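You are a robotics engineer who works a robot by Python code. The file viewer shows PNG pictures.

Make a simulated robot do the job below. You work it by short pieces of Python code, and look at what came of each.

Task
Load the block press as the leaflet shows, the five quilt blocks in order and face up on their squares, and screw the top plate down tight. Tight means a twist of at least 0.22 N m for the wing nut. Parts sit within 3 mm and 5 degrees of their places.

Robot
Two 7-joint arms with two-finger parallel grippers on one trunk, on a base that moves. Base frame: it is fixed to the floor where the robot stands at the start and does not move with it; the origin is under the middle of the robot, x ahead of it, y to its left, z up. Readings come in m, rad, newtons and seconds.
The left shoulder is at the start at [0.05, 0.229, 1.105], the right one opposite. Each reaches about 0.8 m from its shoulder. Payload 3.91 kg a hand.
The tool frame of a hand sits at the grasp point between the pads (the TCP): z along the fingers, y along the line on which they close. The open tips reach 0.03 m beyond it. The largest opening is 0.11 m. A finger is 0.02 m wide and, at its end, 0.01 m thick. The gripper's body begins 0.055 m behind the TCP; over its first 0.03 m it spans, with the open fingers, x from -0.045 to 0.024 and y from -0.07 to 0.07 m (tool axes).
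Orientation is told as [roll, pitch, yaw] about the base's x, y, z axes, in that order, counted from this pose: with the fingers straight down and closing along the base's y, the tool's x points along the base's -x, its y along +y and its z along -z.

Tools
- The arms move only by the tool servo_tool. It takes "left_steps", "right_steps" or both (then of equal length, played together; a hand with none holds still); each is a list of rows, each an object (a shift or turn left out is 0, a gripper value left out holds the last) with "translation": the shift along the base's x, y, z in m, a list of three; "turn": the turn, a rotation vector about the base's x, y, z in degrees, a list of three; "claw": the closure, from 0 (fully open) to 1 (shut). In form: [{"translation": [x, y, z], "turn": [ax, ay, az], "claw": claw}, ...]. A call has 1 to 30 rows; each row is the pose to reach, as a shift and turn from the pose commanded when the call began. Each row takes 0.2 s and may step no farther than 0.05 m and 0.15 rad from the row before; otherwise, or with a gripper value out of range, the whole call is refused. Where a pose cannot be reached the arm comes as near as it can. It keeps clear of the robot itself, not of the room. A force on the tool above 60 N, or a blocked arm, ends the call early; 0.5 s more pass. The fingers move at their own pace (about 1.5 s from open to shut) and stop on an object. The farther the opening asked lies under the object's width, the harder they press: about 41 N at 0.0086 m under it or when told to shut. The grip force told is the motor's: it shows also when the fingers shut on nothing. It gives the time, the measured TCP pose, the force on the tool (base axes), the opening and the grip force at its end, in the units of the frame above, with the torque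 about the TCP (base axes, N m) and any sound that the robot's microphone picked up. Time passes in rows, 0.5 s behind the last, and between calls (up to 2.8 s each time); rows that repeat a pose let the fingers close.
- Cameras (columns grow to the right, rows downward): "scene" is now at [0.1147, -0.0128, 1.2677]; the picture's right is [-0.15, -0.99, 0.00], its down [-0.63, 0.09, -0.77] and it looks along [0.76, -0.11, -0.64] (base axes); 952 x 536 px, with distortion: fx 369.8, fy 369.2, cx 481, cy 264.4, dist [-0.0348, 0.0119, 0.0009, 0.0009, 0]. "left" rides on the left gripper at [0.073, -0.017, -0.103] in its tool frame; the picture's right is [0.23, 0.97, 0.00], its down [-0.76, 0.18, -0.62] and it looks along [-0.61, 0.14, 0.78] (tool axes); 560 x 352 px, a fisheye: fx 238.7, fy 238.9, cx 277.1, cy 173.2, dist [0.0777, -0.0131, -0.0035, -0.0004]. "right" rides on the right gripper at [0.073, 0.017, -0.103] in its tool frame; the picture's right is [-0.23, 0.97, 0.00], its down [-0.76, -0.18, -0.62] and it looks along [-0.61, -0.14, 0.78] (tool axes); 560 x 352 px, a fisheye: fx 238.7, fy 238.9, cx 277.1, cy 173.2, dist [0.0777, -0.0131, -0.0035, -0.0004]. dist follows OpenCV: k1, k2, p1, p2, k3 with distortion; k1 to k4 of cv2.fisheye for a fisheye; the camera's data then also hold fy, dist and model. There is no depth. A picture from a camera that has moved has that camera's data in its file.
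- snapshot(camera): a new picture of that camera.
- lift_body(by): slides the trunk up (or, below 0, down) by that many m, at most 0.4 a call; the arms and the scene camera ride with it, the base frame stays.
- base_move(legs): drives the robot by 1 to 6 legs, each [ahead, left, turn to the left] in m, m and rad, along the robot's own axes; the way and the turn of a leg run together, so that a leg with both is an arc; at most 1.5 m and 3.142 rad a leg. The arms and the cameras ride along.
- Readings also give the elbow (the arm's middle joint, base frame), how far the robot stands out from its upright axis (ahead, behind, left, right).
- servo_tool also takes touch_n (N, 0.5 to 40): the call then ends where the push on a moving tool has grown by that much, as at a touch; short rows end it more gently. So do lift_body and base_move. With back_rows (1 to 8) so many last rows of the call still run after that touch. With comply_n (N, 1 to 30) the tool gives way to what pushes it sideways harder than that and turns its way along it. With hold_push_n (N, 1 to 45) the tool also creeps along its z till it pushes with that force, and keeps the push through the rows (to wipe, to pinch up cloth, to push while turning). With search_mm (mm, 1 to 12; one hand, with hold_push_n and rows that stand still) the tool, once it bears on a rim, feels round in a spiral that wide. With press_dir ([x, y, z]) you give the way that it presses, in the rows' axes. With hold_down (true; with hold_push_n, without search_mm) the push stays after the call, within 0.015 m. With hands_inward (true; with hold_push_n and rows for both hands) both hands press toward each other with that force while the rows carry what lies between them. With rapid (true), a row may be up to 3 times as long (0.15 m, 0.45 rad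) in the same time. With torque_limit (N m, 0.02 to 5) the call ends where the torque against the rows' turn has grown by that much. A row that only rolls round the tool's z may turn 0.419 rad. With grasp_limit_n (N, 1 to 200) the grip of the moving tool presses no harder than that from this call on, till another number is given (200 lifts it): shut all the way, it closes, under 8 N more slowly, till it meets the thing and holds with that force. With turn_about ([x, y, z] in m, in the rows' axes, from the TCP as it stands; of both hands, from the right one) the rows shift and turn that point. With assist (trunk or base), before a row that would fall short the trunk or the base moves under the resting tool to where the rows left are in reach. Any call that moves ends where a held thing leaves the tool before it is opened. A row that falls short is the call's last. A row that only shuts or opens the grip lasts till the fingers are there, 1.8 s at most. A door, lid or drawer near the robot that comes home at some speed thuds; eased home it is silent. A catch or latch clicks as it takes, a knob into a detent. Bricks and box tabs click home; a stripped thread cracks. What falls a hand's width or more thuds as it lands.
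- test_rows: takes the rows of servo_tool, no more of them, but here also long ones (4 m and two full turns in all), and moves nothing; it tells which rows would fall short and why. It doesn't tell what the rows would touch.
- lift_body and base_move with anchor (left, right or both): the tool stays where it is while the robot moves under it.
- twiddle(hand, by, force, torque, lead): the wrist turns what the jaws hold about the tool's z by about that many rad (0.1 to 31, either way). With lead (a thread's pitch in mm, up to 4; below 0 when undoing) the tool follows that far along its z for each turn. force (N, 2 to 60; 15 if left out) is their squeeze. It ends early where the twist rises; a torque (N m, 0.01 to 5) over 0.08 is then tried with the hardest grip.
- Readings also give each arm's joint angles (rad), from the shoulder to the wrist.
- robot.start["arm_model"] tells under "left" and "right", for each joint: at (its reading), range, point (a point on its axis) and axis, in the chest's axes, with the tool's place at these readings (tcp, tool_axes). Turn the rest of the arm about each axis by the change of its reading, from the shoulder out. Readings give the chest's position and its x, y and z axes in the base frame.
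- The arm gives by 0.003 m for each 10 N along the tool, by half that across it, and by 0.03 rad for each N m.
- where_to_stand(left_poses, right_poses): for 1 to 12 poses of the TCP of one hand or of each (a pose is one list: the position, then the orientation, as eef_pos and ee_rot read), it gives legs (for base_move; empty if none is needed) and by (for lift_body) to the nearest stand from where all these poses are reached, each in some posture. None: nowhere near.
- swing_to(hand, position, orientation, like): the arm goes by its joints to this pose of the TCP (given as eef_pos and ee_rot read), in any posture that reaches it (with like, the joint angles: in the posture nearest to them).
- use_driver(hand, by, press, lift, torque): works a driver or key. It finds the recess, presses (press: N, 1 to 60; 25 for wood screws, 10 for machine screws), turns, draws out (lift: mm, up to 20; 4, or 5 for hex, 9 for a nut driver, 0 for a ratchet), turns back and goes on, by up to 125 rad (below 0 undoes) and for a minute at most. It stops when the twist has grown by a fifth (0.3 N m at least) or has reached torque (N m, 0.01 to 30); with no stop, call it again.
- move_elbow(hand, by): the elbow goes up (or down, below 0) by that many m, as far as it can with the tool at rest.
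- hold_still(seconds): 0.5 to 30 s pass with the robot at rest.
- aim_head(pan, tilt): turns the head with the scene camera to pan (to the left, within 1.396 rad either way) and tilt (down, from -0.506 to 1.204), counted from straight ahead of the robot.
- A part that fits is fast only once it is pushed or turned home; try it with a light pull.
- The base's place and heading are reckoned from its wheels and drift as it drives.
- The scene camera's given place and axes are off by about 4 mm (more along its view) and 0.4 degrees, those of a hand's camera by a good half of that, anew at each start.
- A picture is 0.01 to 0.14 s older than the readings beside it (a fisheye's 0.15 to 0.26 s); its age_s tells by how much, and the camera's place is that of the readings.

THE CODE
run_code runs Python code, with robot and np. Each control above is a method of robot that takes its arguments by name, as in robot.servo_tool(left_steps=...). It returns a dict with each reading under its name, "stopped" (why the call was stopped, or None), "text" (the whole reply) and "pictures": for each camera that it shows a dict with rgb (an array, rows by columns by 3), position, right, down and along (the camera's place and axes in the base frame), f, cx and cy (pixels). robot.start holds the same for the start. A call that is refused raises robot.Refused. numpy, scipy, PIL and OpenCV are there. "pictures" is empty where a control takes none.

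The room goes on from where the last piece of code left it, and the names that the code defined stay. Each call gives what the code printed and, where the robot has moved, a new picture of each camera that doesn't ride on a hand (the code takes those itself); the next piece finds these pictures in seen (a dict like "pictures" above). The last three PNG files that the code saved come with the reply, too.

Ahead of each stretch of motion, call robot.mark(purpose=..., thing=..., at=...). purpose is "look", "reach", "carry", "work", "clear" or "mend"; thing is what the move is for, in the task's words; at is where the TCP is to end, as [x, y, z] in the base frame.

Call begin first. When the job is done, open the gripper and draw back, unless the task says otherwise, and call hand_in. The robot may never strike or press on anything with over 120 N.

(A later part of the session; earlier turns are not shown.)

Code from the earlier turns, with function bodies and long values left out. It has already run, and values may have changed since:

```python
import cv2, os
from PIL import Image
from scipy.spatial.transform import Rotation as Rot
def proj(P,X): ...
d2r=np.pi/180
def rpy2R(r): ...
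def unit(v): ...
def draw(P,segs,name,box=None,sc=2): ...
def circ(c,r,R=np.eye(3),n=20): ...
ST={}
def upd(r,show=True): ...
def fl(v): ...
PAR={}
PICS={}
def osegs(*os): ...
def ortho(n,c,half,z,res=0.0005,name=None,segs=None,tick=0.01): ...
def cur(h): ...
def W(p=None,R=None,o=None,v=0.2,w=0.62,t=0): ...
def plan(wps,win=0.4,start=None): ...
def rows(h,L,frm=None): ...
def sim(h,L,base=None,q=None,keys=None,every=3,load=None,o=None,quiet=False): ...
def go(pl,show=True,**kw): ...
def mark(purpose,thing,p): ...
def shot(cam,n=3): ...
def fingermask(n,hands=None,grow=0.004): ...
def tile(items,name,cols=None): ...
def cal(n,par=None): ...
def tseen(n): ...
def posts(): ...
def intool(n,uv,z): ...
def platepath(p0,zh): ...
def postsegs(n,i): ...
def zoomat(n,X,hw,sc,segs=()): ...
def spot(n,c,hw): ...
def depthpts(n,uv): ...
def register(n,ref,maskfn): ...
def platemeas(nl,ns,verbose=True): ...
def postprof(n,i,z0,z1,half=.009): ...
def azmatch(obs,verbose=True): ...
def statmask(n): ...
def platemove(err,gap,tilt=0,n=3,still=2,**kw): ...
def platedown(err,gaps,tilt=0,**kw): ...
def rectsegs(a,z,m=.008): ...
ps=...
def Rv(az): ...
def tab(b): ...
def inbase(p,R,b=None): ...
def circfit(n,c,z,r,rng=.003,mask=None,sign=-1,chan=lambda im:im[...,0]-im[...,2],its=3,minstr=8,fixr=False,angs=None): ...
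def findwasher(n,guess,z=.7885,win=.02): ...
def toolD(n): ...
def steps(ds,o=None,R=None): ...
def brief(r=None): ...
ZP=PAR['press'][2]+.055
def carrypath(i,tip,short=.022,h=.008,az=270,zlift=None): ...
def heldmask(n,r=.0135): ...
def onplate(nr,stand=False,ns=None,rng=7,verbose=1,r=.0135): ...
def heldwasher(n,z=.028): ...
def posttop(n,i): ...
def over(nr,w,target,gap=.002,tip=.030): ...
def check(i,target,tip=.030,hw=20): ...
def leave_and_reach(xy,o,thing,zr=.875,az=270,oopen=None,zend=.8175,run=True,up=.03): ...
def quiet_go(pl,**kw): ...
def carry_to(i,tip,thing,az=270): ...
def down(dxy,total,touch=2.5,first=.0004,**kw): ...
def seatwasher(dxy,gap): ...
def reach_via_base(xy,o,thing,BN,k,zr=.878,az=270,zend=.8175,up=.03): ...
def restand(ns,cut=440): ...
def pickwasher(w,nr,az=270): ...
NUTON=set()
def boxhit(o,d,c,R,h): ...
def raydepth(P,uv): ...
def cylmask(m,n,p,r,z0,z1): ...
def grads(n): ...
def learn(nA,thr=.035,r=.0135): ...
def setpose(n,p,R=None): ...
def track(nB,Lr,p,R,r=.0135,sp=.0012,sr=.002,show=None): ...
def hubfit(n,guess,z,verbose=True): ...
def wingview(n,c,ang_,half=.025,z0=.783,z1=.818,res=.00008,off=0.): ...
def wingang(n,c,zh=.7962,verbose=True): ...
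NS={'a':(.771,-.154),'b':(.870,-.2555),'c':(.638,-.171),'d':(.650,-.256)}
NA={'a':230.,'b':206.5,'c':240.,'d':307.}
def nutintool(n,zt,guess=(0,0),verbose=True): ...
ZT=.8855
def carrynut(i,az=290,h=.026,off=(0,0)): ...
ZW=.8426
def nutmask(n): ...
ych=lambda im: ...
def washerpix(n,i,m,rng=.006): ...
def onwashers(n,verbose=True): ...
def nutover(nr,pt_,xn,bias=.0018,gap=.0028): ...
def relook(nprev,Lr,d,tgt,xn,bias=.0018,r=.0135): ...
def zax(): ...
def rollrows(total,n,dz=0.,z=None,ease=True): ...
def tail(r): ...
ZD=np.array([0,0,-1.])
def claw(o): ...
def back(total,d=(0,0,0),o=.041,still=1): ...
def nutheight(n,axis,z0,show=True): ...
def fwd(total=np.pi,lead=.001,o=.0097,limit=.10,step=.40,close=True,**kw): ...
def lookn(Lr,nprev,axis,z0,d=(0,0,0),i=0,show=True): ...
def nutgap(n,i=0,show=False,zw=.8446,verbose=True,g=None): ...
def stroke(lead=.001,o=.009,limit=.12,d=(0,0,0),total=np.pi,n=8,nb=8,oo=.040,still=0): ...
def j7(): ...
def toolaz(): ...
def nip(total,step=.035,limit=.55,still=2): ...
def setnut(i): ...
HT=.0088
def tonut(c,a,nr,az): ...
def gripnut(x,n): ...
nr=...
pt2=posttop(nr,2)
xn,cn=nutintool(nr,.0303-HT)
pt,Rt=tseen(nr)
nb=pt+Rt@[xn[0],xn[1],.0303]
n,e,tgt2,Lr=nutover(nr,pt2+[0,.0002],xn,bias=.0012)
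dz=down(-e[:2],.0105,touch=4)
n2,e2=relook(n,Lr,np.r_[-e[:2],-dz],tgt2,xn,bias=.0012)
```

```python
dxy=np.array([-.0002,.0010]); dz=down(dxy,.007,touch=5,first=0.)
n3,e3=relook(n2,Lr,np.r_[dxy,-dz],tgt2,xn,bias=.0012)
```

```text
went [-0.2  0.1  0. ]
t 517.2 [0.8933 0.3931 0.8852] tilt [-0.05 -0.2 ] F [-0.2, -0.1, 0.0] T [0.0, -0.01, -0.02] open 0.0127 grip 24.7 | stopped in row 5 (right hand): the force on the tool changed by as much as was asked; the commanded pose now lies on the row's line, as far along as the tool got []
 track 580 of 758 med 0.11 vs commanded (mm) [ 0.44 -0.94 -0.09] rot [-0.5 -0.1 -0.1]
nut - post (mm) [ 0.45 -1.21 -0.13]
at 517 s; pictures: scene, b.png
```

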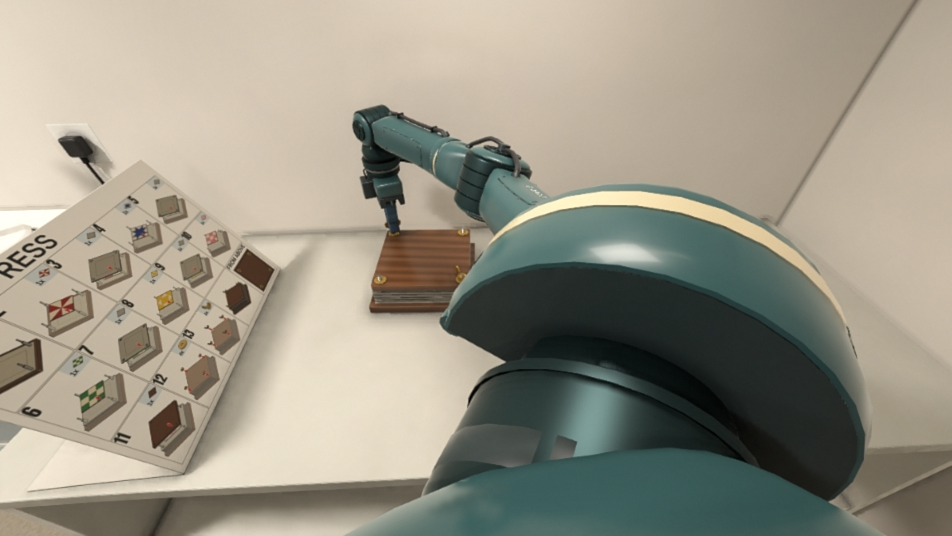

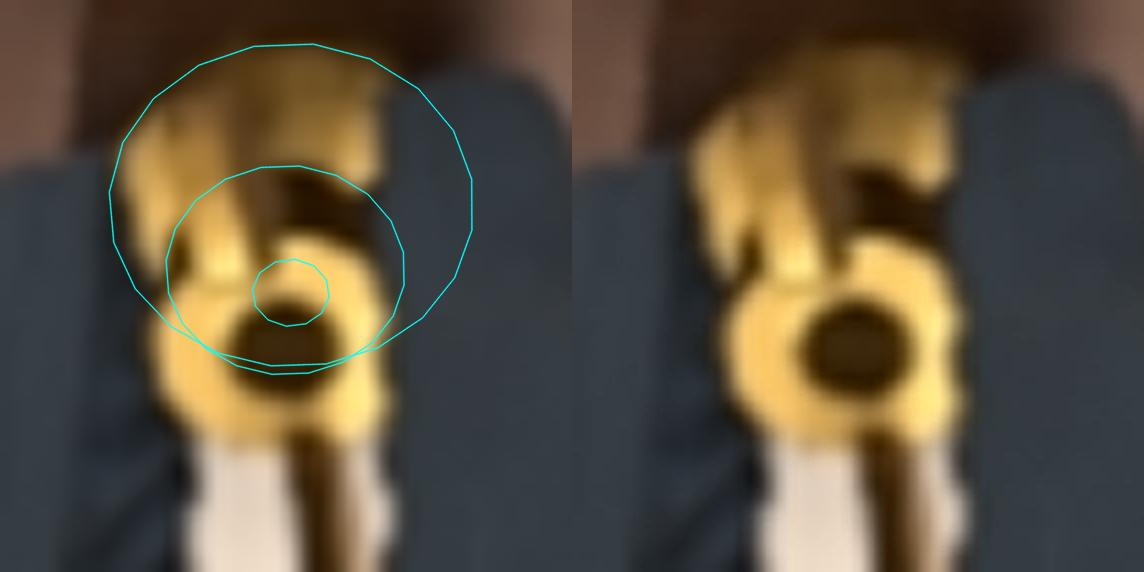

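```python
p=cur('right')[0]
r=upd(robot.servo_tool(right_steps=[{'translation':[0,0,0]}]*2,hold_push_n=6,search_mm=2.5),False); d=cur('right')[0]-p; print('search went',(d*1000).round(1)); brief()
n4,e4=relook(n3,Lr,d,tgt2,xn,bias=.0012)
```

```text
search went [-0.8  2.2 -3.6]
t 522.9 [0.8924 0.3953 0.8816] tilt [0.43 0.33] F [-0.6, 0.6, -0.3] T [0.02, -0.03, 0.0] open 0.0128 grip 24.8 | stopped in row 2 (right hand): it sank and bears again, or is held from two sides; the commanded pose is now the measured one ['right_mean force: [0.74, 1.08, 4.91]']
 track 562 of 758 med 0.17 vs commanded (mm) [ 0.24  0.27 -2.27] rot [ 1.4 -4.  -2.1]
nut - post (mm) [-0.03  1.31 -6.  ]
at 523 s; pictures: scene, b.png
```

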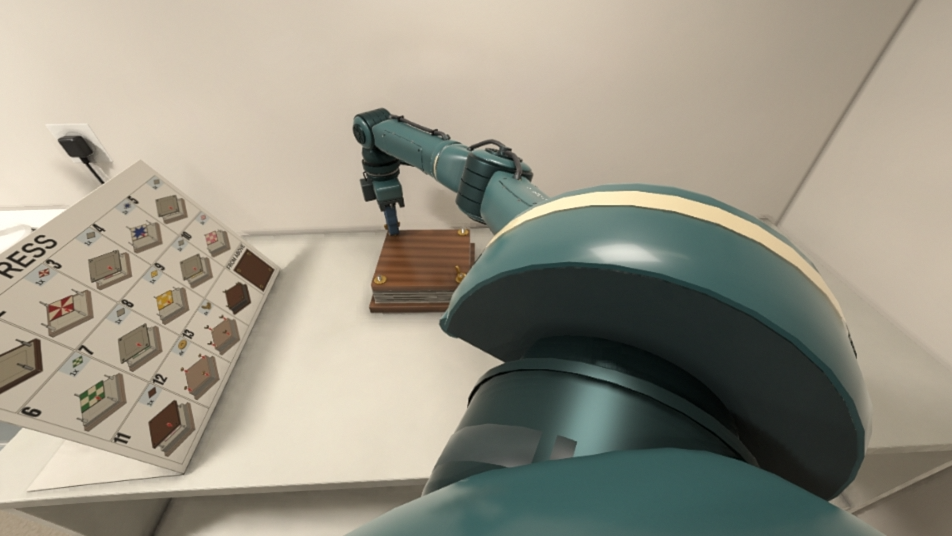

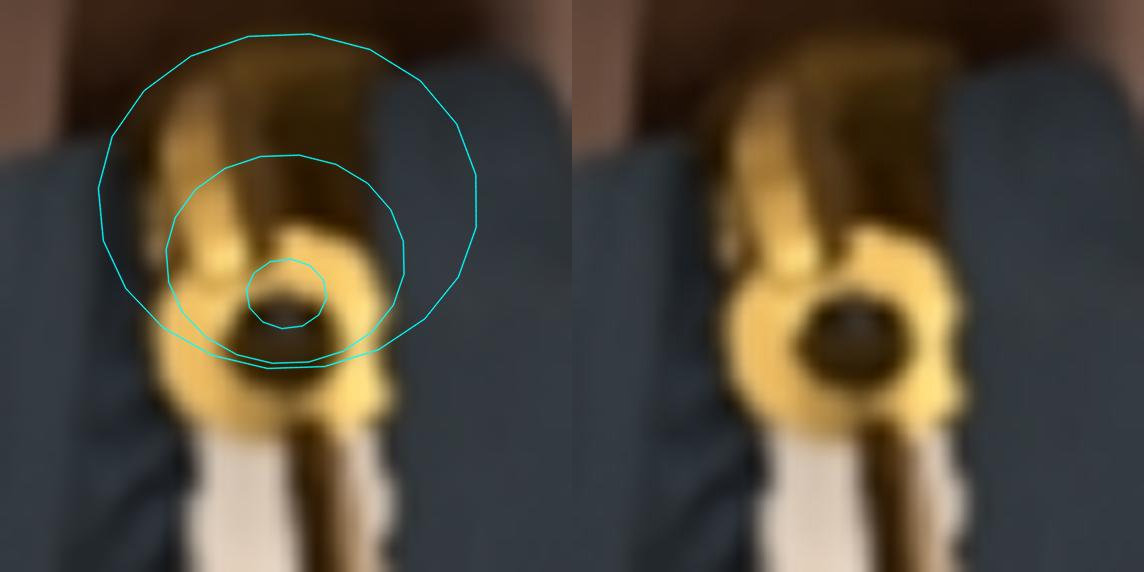

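```python
def startthread(i,xn):
    Ro=rpy2R(ST['right_ee_rot']); ta=fl(Ro@[xn[0],0,0]); rws=rollrows(np.pi,10,z=ZD)
    tx=robot.test_rows(right_steps=rws)['text']
    if 'every row' not in tx: print(tx); return None
    mark('work','wing nut',np.r_[posts()[i][:2],.879]); r=upd(robot.servo_tool(right_steps=rws,turn_about=ta,hold_push_n=4,torque_limit=.2),False); brief(); print(ST['right_joint angles'])
    if r['stopped']: return None
    F=np.array(ST['right_wrist_force']); Ro=rpy2R(ST['right_ee_rot']); d=Ro@[xn[0],0,0]+np.r_[F[:2]/3500,0]; up=np.clip(F[2]/1500,.001,.0035); n=8
    rws=[{'translation':[0,0,float(up)]},{'translation':[0,0,float(up)],'claw':claw(.041)}]+[{'translation':fl(np.array([0,0,up])+(d*[1,1,0]+[0,0,.002])*min(1,2*k/n)),'turn':fl(-ZD*180*k/n)} for k in range(1,n+1)]; rws+=[rws[-1]]*2
    r=upd(robot.servo_tool(right_steps=rws),False); brief(); return r
r=startthread(2,xn)
if r:
    n5=shot('right',8); fingermask(n5,grow=.002); PICS[n5]['hmask']=PICS[n5]['mask'].copy(); cylmask(PICS[n5]['hmask'],n5,posts()[2],.018,.845,.87)
    pt,Rt=tseen(n4); track(n5,Lr,pt+[0,0,.002],Rt,sr=.004); g=nutgap(n5,show=True,zw=.844)
```

```text
t 525.3 [0.8919 0.3955 0.8806] tilt [-0.05 -0.2 ] F [0.5, 1.4, 5.3] T [0.03, -0.02, 0.03] open 0.0127 grip 24.9 | None []
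[1.08, 0.85, -0.572, 0.658, 0.892, -1.667, 1.911]
t 528.4 [0.893  0.3931 0.8819] tilt [0.42 0.52] F [0.6, -0.1, 0.5] T [0.01, -0.01, -0.03] open 0.0409 grip 0.0 | None ['right_mean force: [0.55, 0.17, -0.03]']
 track 481 of 758 med 0.14 vs commanded (mm) [ 0.36 -0.79  0.61] rot [ 4.5 -3.6  3.7]
hub top over washer 13.83 mm (washer pts 53 rms 0.09, side -0.44); nut in tool [ 0.21  0.5  22.98] wing vs tool -0.0
at 528 s; pictures: scene, b.png
```

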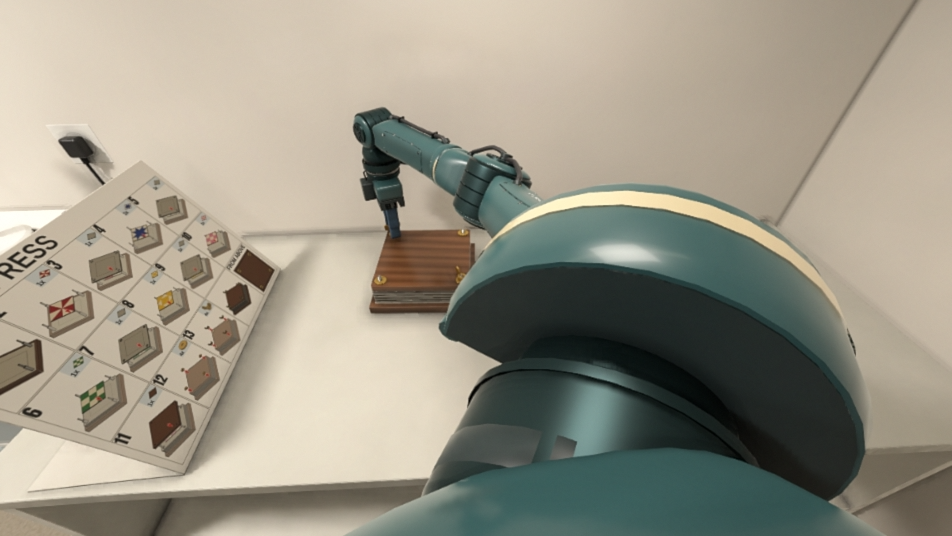

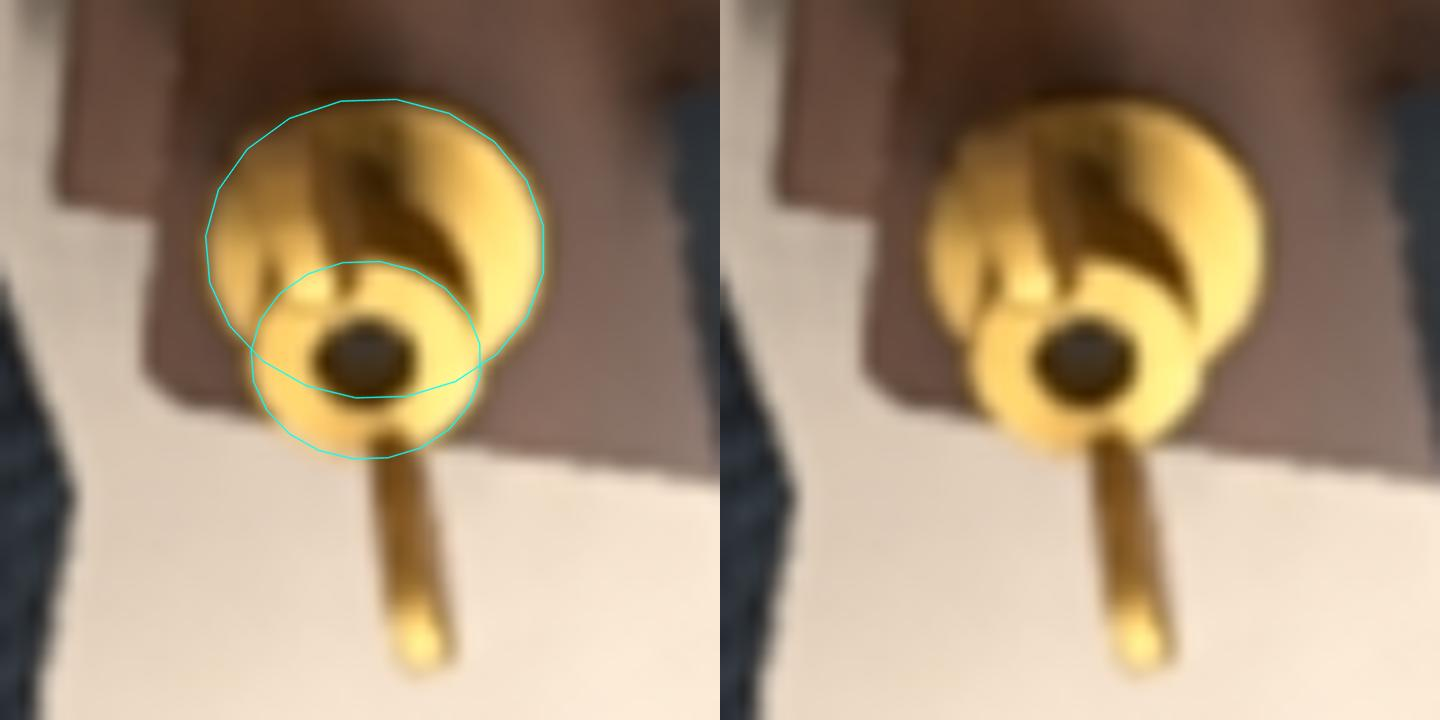

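```python
def rundown(N,d0=(0,0,0),lead=.001,zw=.844):
    for k in range(N):
        r=stroke(lead=lead,limit=.22,d=d0 if k==0 else (0,0,0),still=2 if k==N-1 else 0)
        if r['stopped']: print('stroke',k); brief(); return None
    brief(); n=shot('right',8); return nutgap(n,show=True,zw=zw)
g=rundown(4,(-.0004,-.0003,0))
if g and 11.2<g[0]*1000<12.6:
    d=cur('right')[1]@[0,g[1][1],0]*.7; g=rundown(5,d,lead=.0007)
```

```text
t 550.9 [0.8928 0.3945 0.8809] tilt [0.39 0.26] F [-0.4, -0.1, 0.7] T [0.0, 0.02, 0.02] open 0.0406 grip 0.0 | None ['right_mean force: [-0.17, 0.02, -0.03]']
hub top over washer 12.11 mm (washer pts 44 rms 0.05, side -0.44); nut in tool [-0.17  0.12 24.73] wing vs tool 21.5
t 579.1 [0.8913 0.3936 0.8798] tilt [0.52 0.25] F [-0.6, 0.0, 0.1] T [-0.02, 0.0, 0.0] open 0.0404 grip 0.1 | None ['right_mean force: [-0.04, 0.2, 0.0]']
hub top over washer 10.12 mm (washer pts 45 rms 0.06, side -0.39); nut in tool [-0.14 -0.82 25.09] wing vs tool 23.6
at 579 s; pictures: scene, b.png
```

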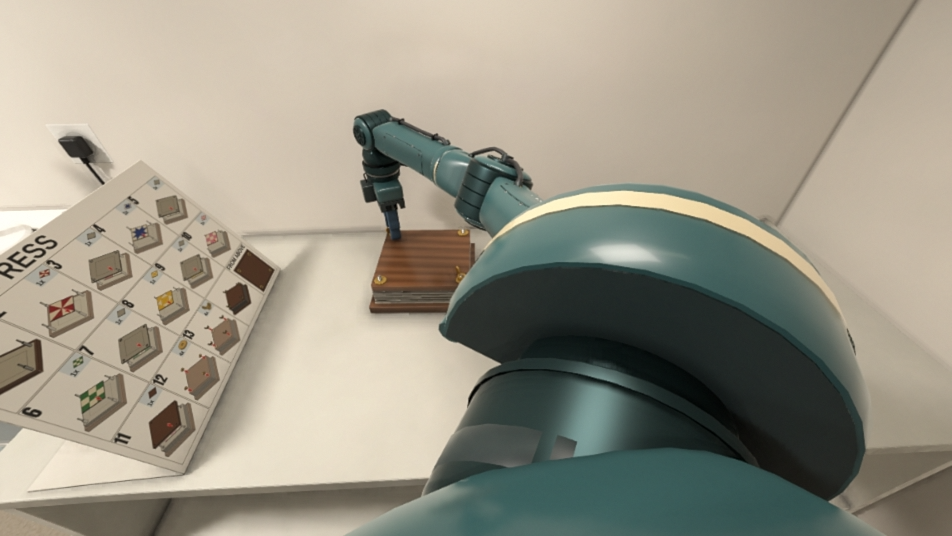

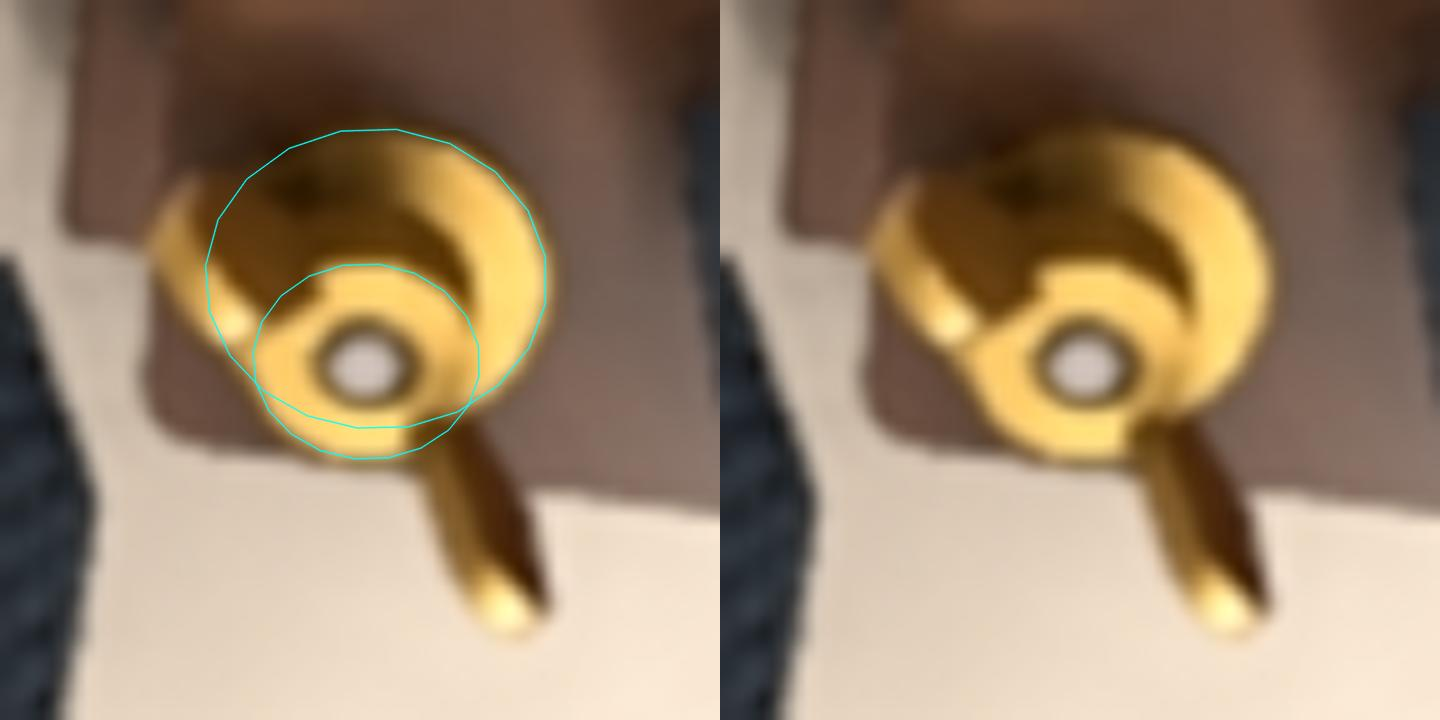

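```python
def tighten(limit=.34,inc=[.2]*5+[.07]*24):
    a=np.cumsum(inc); rws=[{'claw':1.}]+[{'turn':fl(ZD*np.degrees(x))} for x in a]
    a0=toolaz(); r=upd(robot.servo_tool(right_steps=rws,torque_limit=limit,grasp_limit_n=200),False); brief(); print('turned %.1f'%((a0-toolaz())%360),'az %.0f'%toolaz())
    n=shot('right',6); ns=shot('scene',4); draw(cal(n),[],'r.png',(230,90,330,190),5); c=proj(cal(ns),PAR['plate'][:3])[0].astype(int); draw(cal(ns),osegs('plate'),'a.png',(c[0]-80,c[1]-70,c[0]+80,c[1]+70),5); return r
r=tighten()
```

```text
t 585.2 [0.8914 0.3965 0.8798] tilt [ 0.06 -0.16] F [-0.7, 0.5, -0.2] T [0.02, 0.02, -0.05] open 0.0118 grip 41.1 | stopped in row 16 (right hand): the torque grew by the amount asked; the commanded pose is now the measured one []
turned 88.2 az 202
at 585 s; pictures: scene, r.png, a.png
```

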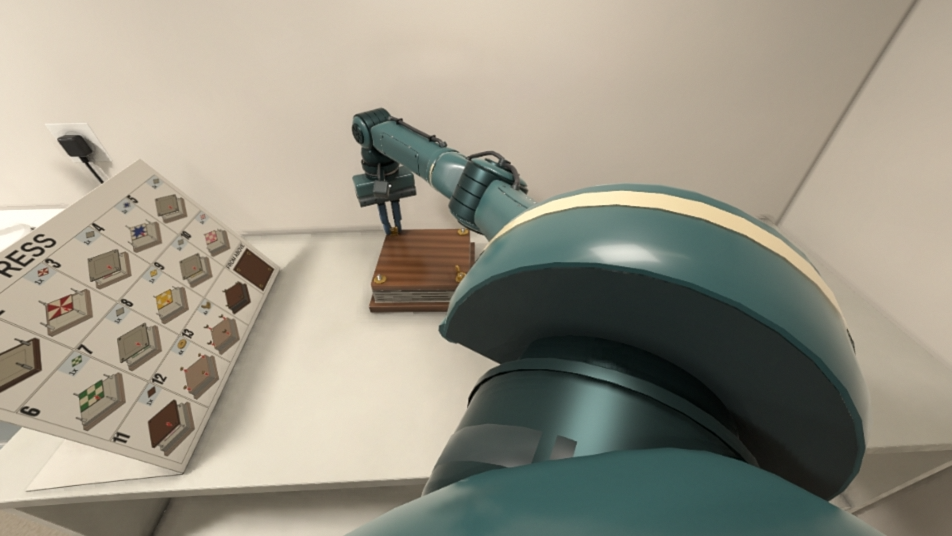

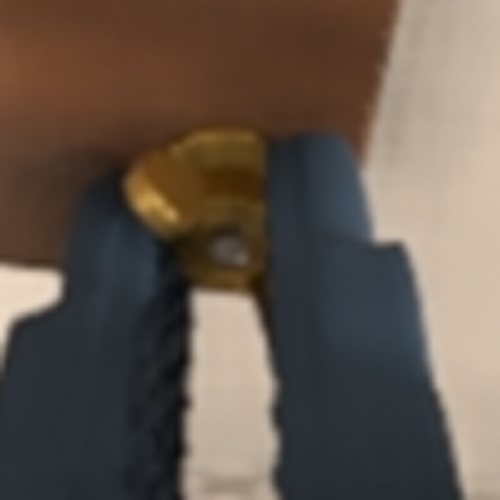

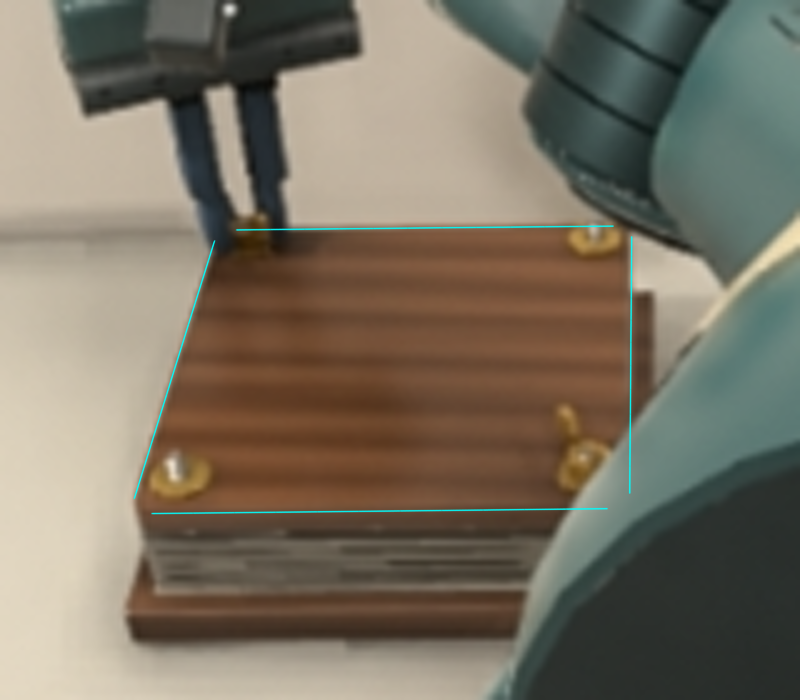

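```python
NUTON.add(2); setnut(2)
def pegfit(n,guess,z):
    o=circfit(n,guess,z,.0062,.004,chan=lambda im:im[...,0]*1.5-im[...,2],its=4); print(n,z,'peg',o[0].round(4),'r %.4f n %d rms %.2f'%o[1:]); return o[0]
a=ortho('R202',(.668,-.212),(.055,.07),.7955,.0002); b=ortho('R204',(.668,-.212),(.055,.07),.7955,.0002)
Image.fromarray(np.hstack([a,b])).save('a.png')
for n,g in (('R202',(.652,-.183)),('R204',(.652,-.181))):
    c=hubfit(n,NS['c'],.7963)
    for z in (.7935,.7955,.7975): print(((pegfit(n,g,z)-c)*1000).round(1))
tile([zoomat('R139',[.645,-.18,.795],26,12),zoomat('R163',[.645,-.18,.795],26,12)],'b.png')
```

```text
R202 hole [ 0.6384 -0.1725] r 0.0029 hub [ 0.6384 -0.1725] r 0.0069 n 48 rms 0.08
R202 0.7935 peg [ 0.6539 -0.1861] r 0.0059 n 48 rms 0.05
[ 15.5 -13.6]
R202 0.7955 peg [ 0.6547 -0.1869] r 0.0059 n 48 rms 0.05
[ 16.3 -14.5]
R202 0.7975 peg [ 0.6525 -0.1859] r 0.0025 n 48 rms 0.21
[ 14.1 -13.4]
R204 hole [ 0.6377 -0.1692] r 0.0029 hub [ 0.6377 -0.1691] r 0.0069 n 48 rms 0.10
R204 0.7935 peg [ 0.6526 -0.1819] r 0.0060 n 48 rms 0.06
[ 14.9 -12.8]
R204 0.7955 peg [ 0.6539 -0.1833] r 0.0059 n 48 rms 0.06
[ 16.2 -14.2]
R204 0.7975 peg [ 0.6521 -0.1812] r 0.0020 n 48 rms 0.15
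[ 14.4 -12. ]
at 585 s; pictures: a.png, b.png
```

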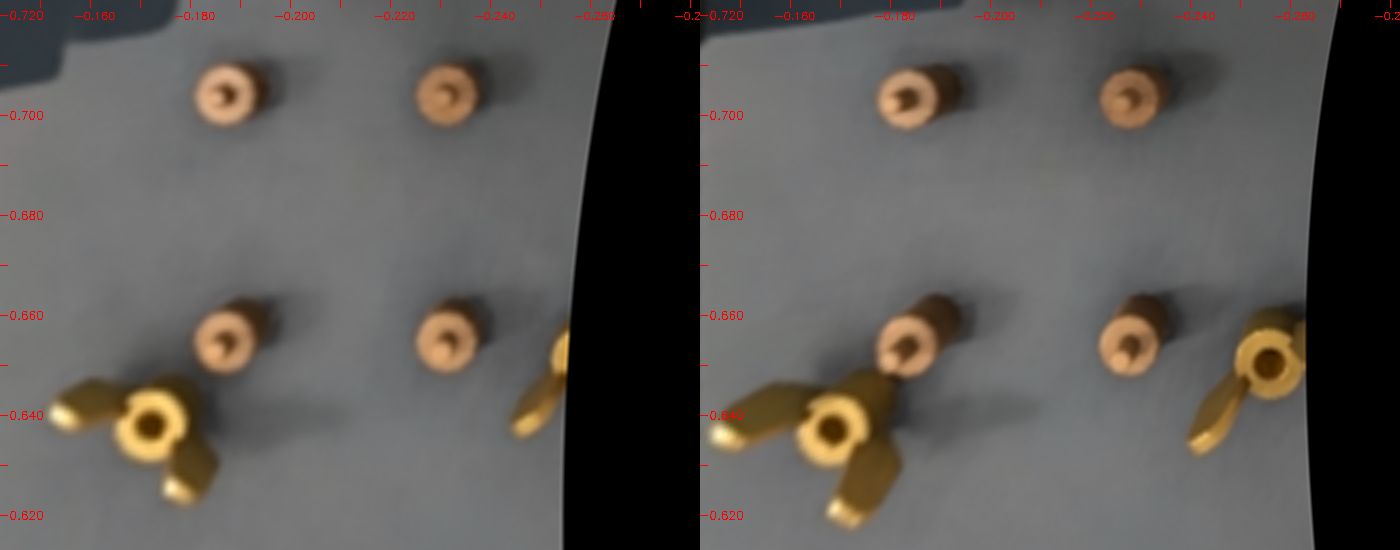

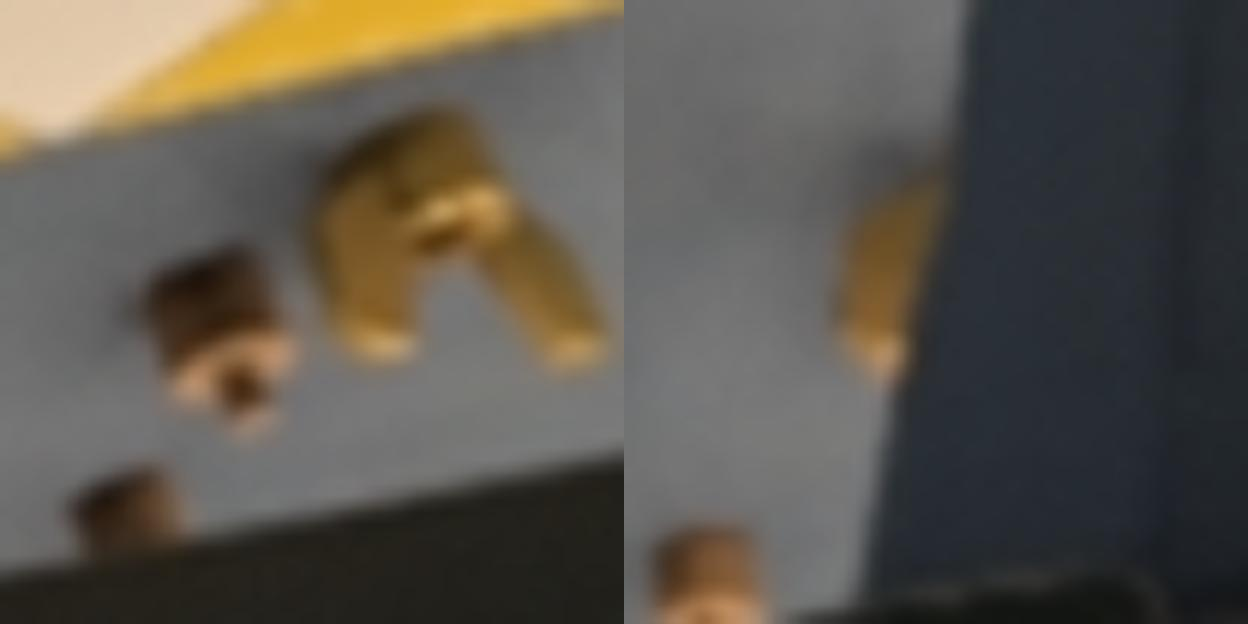

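```python
r=leave_and_reach(NS['c'],.011,('wing nut','wing nut'),az=NA['c'],oopen=.028,up=.034,zend=.827,zr=.878)
nr=shot('right',4); fingermask(nr); cc=hubfit(nr,NS['c'],.7963); ac=wingang(nr,cc)
draw(cal(nr),circ([*cc,.7963],.0068),'a.png',None,2)
```

```text
right 20 rows; margin 0.03 dmax 0.587 {'leaf': (0.233, 0), 'wall': (0.049, 0), 'rwall': (0.34, 19), 'table': (0.061, 18), 'press': (0.014, 0), 'post0': (0.07, 6), 'post1': (0.121, 3), 'post2': (0.008, 0), 'post3': (0.051, 5), 'rails': (0.063, 10), 'nut0': (0.052, 6), 'nut2': (-0.009, 0)}
t 590.2 [ 0.6386 -0.1721  0.8773] tilt [0.08 0.02] F [0.5, 0.1, -0.2] T [-0.01, -0.01, -0.02] open 0.011 grip 0.1 | None []
q [0.925, 2.525, -2.056, 1.679, 2.224, -0.75, -1.251] psi 33
R264 hole [ 0.6347 -0.172 ] r 0.0029 hub [ 0.6347 -0.1721] r 0.0069 n 48 rms 0.06
R264 wing heading 55.9
at 590 s; pictures: scene, a.png
```

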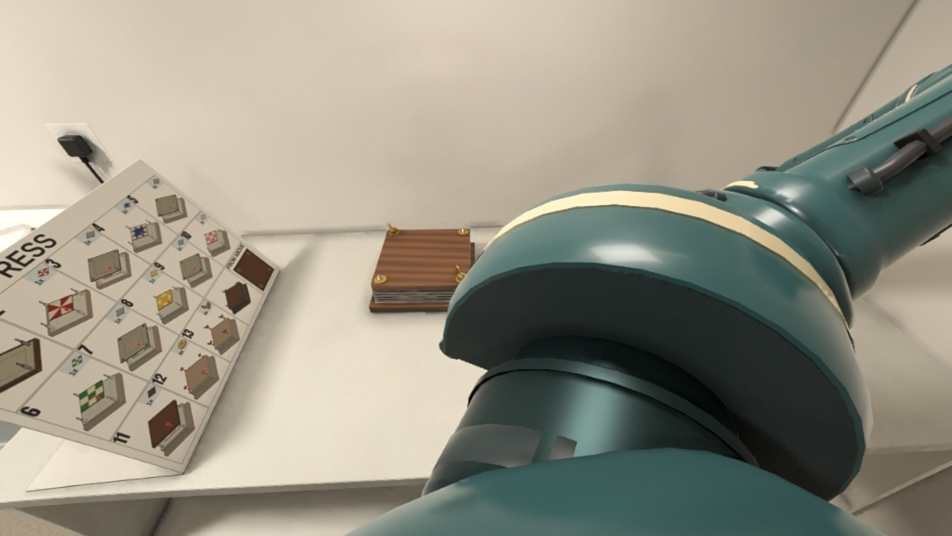

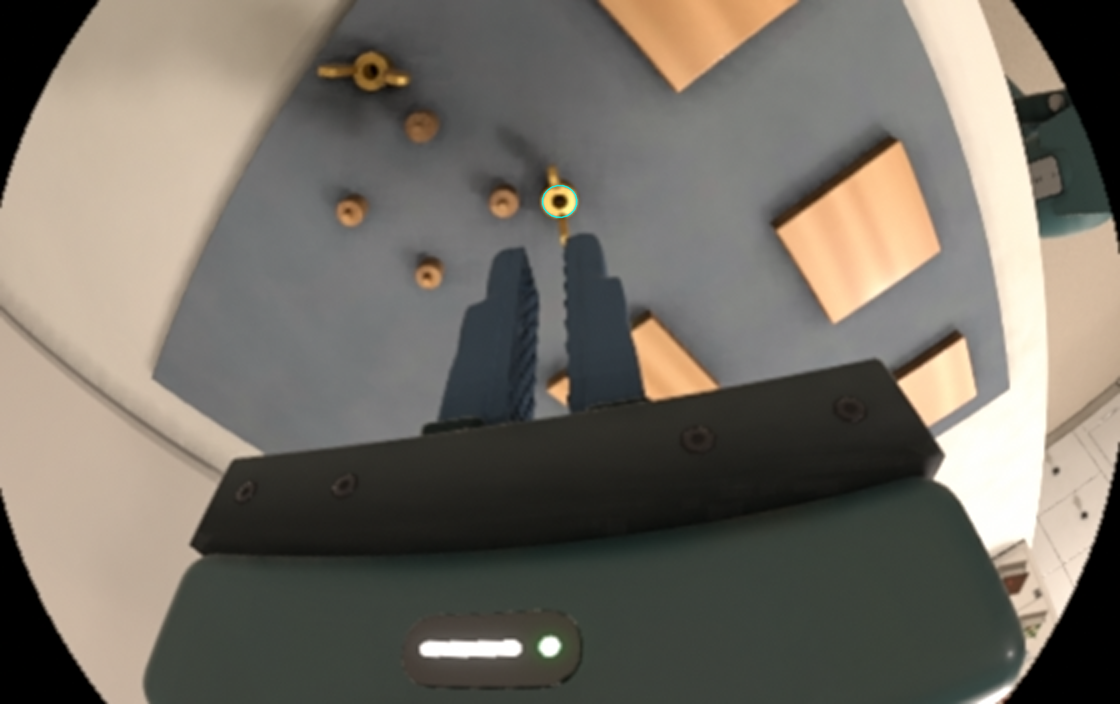

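```python
az=NA['c']+((ac/d2r-NA['c']+90)%180-90); g=np.r_[cc,.7875+.030+HT+.0007]-toolD(nr)*[1,1,0]
pl=plan({'right':[W(g+[0,0,.03],Rv(az),o=.008,v=.1),W(g+[0,0,.0145],v=.07),W(t=.45)]},win=.3); sim('right',pl['right'],quiet=True)
tx=robot.test_rows(right_steps=rows('right',pl['right']))['text']; print(tx)
if 'every row' in tx:
    mark('reach','wing nut',g); r=quiet_go(pl); brief(); n=shot('right',6)
    zt=cur('right')[0][2]-.0007-.7875-HT; x,cw=nutintool(n,zt); a2=wingang(n,cw,cw[2]); print(toolaz()-180)
    draw(cal(n),circ(cw,.0068)+circ(cw,.003,n=12),'b.png',(220,70,340,190),7)
```

```text
right 6 rows; margin 0.08 dmax 0.442 {'leaf': (0.524, 5), 'wall': (0.296, 0), 'rwall': (0.34, 0), 'table': (0.025, 5), 'press': (0.374, 5), 'post0': (0.395, 5), 'post1': (0.472, 0), 'post2': (0.585, 0), 'post3': (0.455, 3), 'rails': (0.192, 0), 'nut0': (0.378, 3), 'nut2': (0.565, 5)}
every row is in reach
t 591.5 [ 0.6352 -0.1729  0.8419] tilt [ 0.17 -0.05] F [-0.2, -0.1, -0.5] T [-0.01, -0.01, -0.02] open 0.0078 grip 0.2 | None ['right_mean force: [-0.12, 0.09, 0.19]']
nut in tool [-4.07 -0.59 44.9 ] r 3.06 hub (array([-4.27, -2.35]), np.float64(5.35), 46)
R265 wing heading 53.7
56.36965952568326
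at 592 s; pictures: scene, b.png
```

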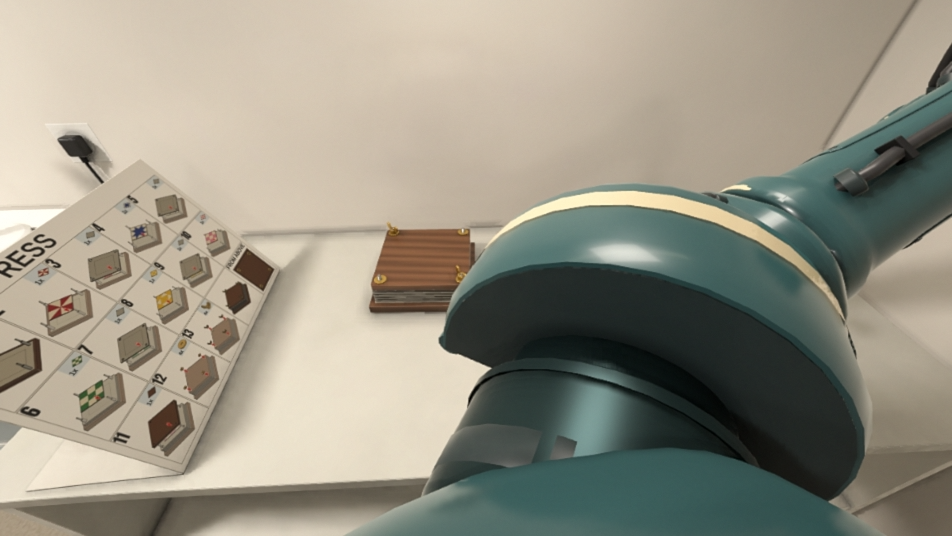

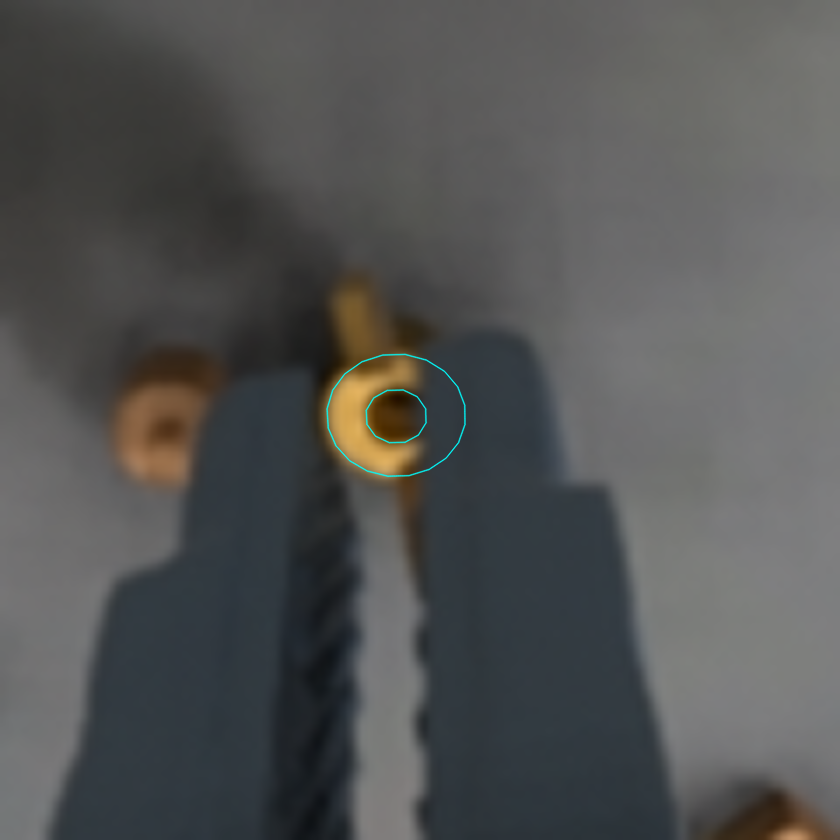

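```python
d=(tseen(n)[1]@[x[0],x[1],0])[:2]
L=steps([(*(d*.6),-.0007),(*d,-.002)]+[(*d,-z) for z in (.006,.010,.012,.0135,.015,.0165,.018)])
r=quiet_go({'right':L},touch_n=2.5); brief(); n=shot('right',8)
x,cw=nutintool(n,.030); draw(cal(n),circ(cw,.0068)+circ(cw,.003,n=12),'b.png',(220,70,340,190),7)
```

```text
t 593.8 [ 0.6377 -0.1694  0.8274] tilt [ 0.17 -0.05] F [-0.5, 0.7, 0.5] T [0.06, -0.02, 0.03] open 0.0078 grip 0.0 | stopped in row 9 (right hand): the force on the tool changed by as much as was asked; the commanded pose now lies on the row's line, as far along as the tool got []
nut in tool [-1.24  0.55 30.  ] r 3.26 hub (array([-1.81,  1.7 ]), np.float64(6.94), 18)
at 594 s; pictures: scene, b.png
```

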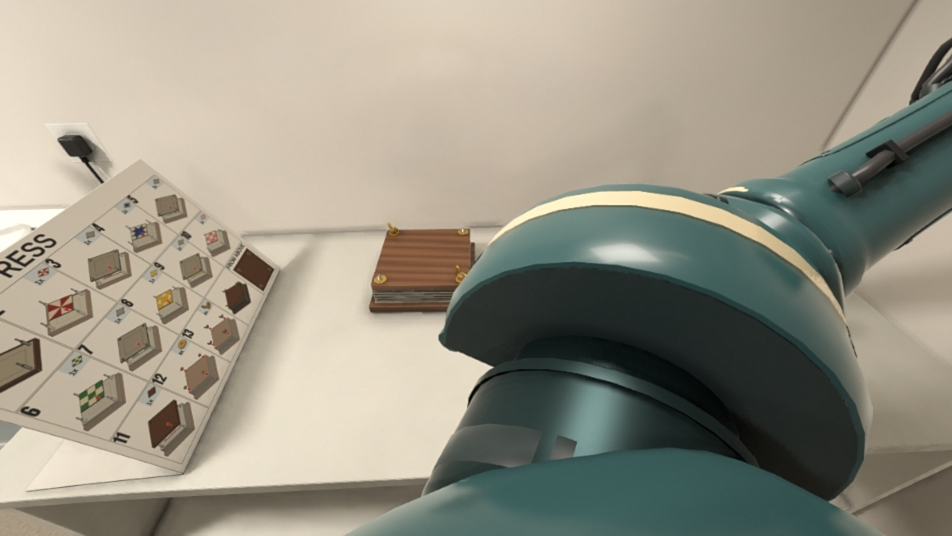

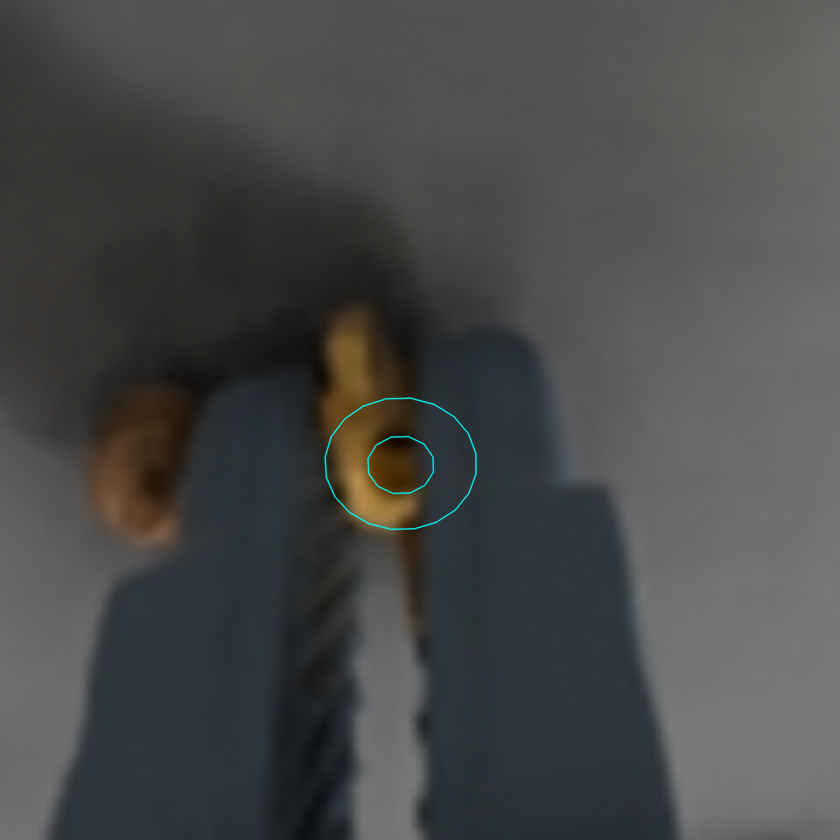

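```python
nA=n; d=tseen(n)[1]@[-.0014,.0003,0]; d[2]=.0004
r=quiet_go({'right':steps([d*[.3,.3,1],d,d])+steps([d],o=0.)},grasp_limit_n=32); brief()
n=shot('right',8); tile([(cal(nA),[],(250,95,305,170),11),(cal(n),[],(250,95,305,170),11)],'b.png')
```

```text
t 595.2 [ 0.6372 -0.1689  0.8268] tilt [ 0.22 -0.08] F [0.3, 0.8, -1.5] T [0.01, -0.02, 0.01] open 0.002 grip 41.2 | None ['right_mean force: [0.11, -0.24, 0.21]']
at 595 s; pictures: scene, b.png
```

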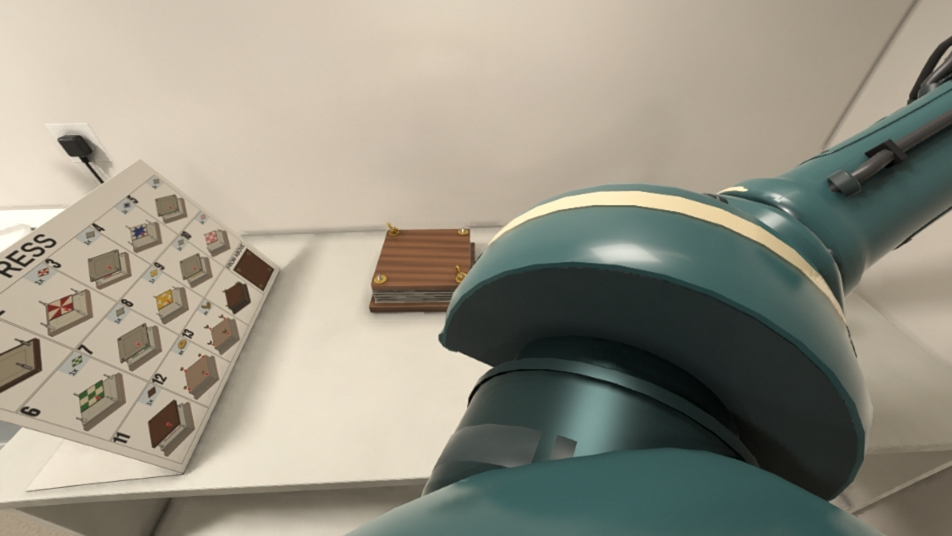

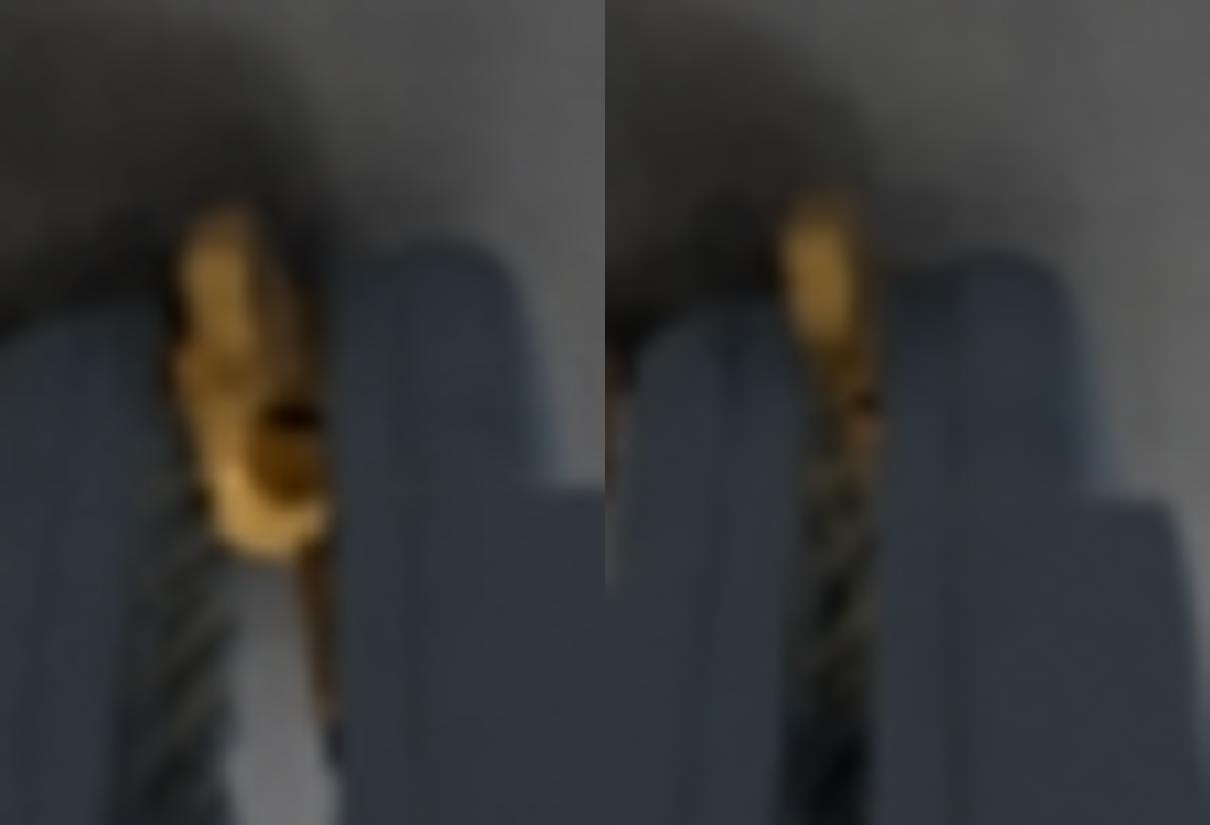

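```python
TIP=.0392; xn=np.array([-.0005,0,TIP-HT])
def nutmask(n):
    m=fingermask(n,grow=.002).copy(); pt,Rt=tseen(n)
    cv2.fillConvexPoly(m,cv2.convexHull(proj(cal(n),np.array([pt+Rt@[x,y,z] for x in (-.018,.018) for y in (-.003,.003) for z in (TIP-.022,TIP-.005)]+[pt+Rt@[x,y,TIP+.0007] for x in (-.008,.008) for y in (-.008,.008)])).astype(np.int32)),1); PICS[n]['hmask']=m; return m
def carrynut(i,az=290,h=.026,off=(0,0)):
    p,R=cur('right'); Rn=Rv(az); e=np.r_[posts()[i][:2]+off,ZT+h+TIP-.0303]; dv=unit((e-p)[:2])
    pl=plan({'right':[W(p+[0,0,.03],v=.1),W(np.r_[p[:2]+dv*.025,p[2]+.07],v=.18),W(np.r_[p[:2]+.5*(e-p)[:2],e[2]+.012],Rot.from_rotvec(.6*Rot.from_matrix(Rn@R.T).as_rotvec()).as_matrix()@R,v=.22),W(np.r_[e[:2]-dv*.03,e[2]+.008],Rn,v=.22),W(e,v=.1),W(t=.65)]})
    sim('right',pl['right'],quiet=True,load=np.array([[0,0,TIP-.007,.008]])); tx=robot.test_rows(right_steps=rows('right',pl['right'][:30]))['text']
    if 'every row' not in tx: print(tx); return
    mark('carry','wing nut',np.r_[posts()[i][:2],ZT-.004+TIP-.0303]); r=go(pl,show=False); brief(); print('q',ST['right_joint angles'],ST["right joints allow a turn about the tool's z of"]); return shot('right',8)
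nr=carrynut(1,off=(-.0005,.003),h=.027)
onwashers(nr); pt1=posttop(nr,1)
pt,Rt=tseen(nr); nb=pt+Rt@[xn[0],xn[1],TIP]; print('nut bottom',nb.round(4),'to post (mm)',((np.r_[pt1,ZP]-nb)*1000).round(2),cur('right')[0])
draw(cal(nr),osegs('plate','rim')+ps,'r.png',None,2)
tile([zoomat(nr,posts()[1]+[0,0,.049],22,14,circ(np.r_[pt1,ZP],.0022,n=12)+circ(np.r_[posts()[1][:2],ZW],.011)+circ(nb,.0068)),zoomat(nr,posts()[1]+[0,0,.049],22,14)],'b.png')
```

```text
right 22 rows; margin 0.07 dmax 0.457 {'leaf': (0.243, 18), 'wall': (0.189, 18), 'rwall': (0.345, 0), 'table': (0.007, 0), 'press': (0.041, 21), 'post0': (0.044, 12), 'post1': (0.029, 18), 'post2': (0.138, 18), 'post3': (0.159, 13), 'rails': (0.102, 9), 'nut0': (0.027, 12), 'nut2': (0.123, 18)}
t 599.8 [0.7427 0.4048 0.922 ] tilt [-0.29 -0.22] F [-0.7, 0.1, -0.8] T [0.01, 0.01, -0.02] open 0.002 grip 40.9 | None ['right_mean force: [0.18, 0.11, -0.12]']
q [-0.798, 2.143, 0.344, 1.573, 2.018, -1.079, -0.632] [4.014, -2.443]
washers {1: (np.float64(11.09), 34), 2: (np.float64(11.18), 41)} res [ 0.09  0.02 -0.1  -0.03] D [ 0.8 -1.4 -0.8] tilt [-0.16 -0.33]
post top [0.33 0.06] (np.float64(0.0015263474167985702), 48, np.float64(0.044085303856038885))
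nut bottom [0.7432 0.4037 0.882 ] to post (mm) [ -0.31  -2.74 -29.32] [0.7427 0.4048 0.922 ]
at 600 s; pictures: scene, r.png, b.png
```

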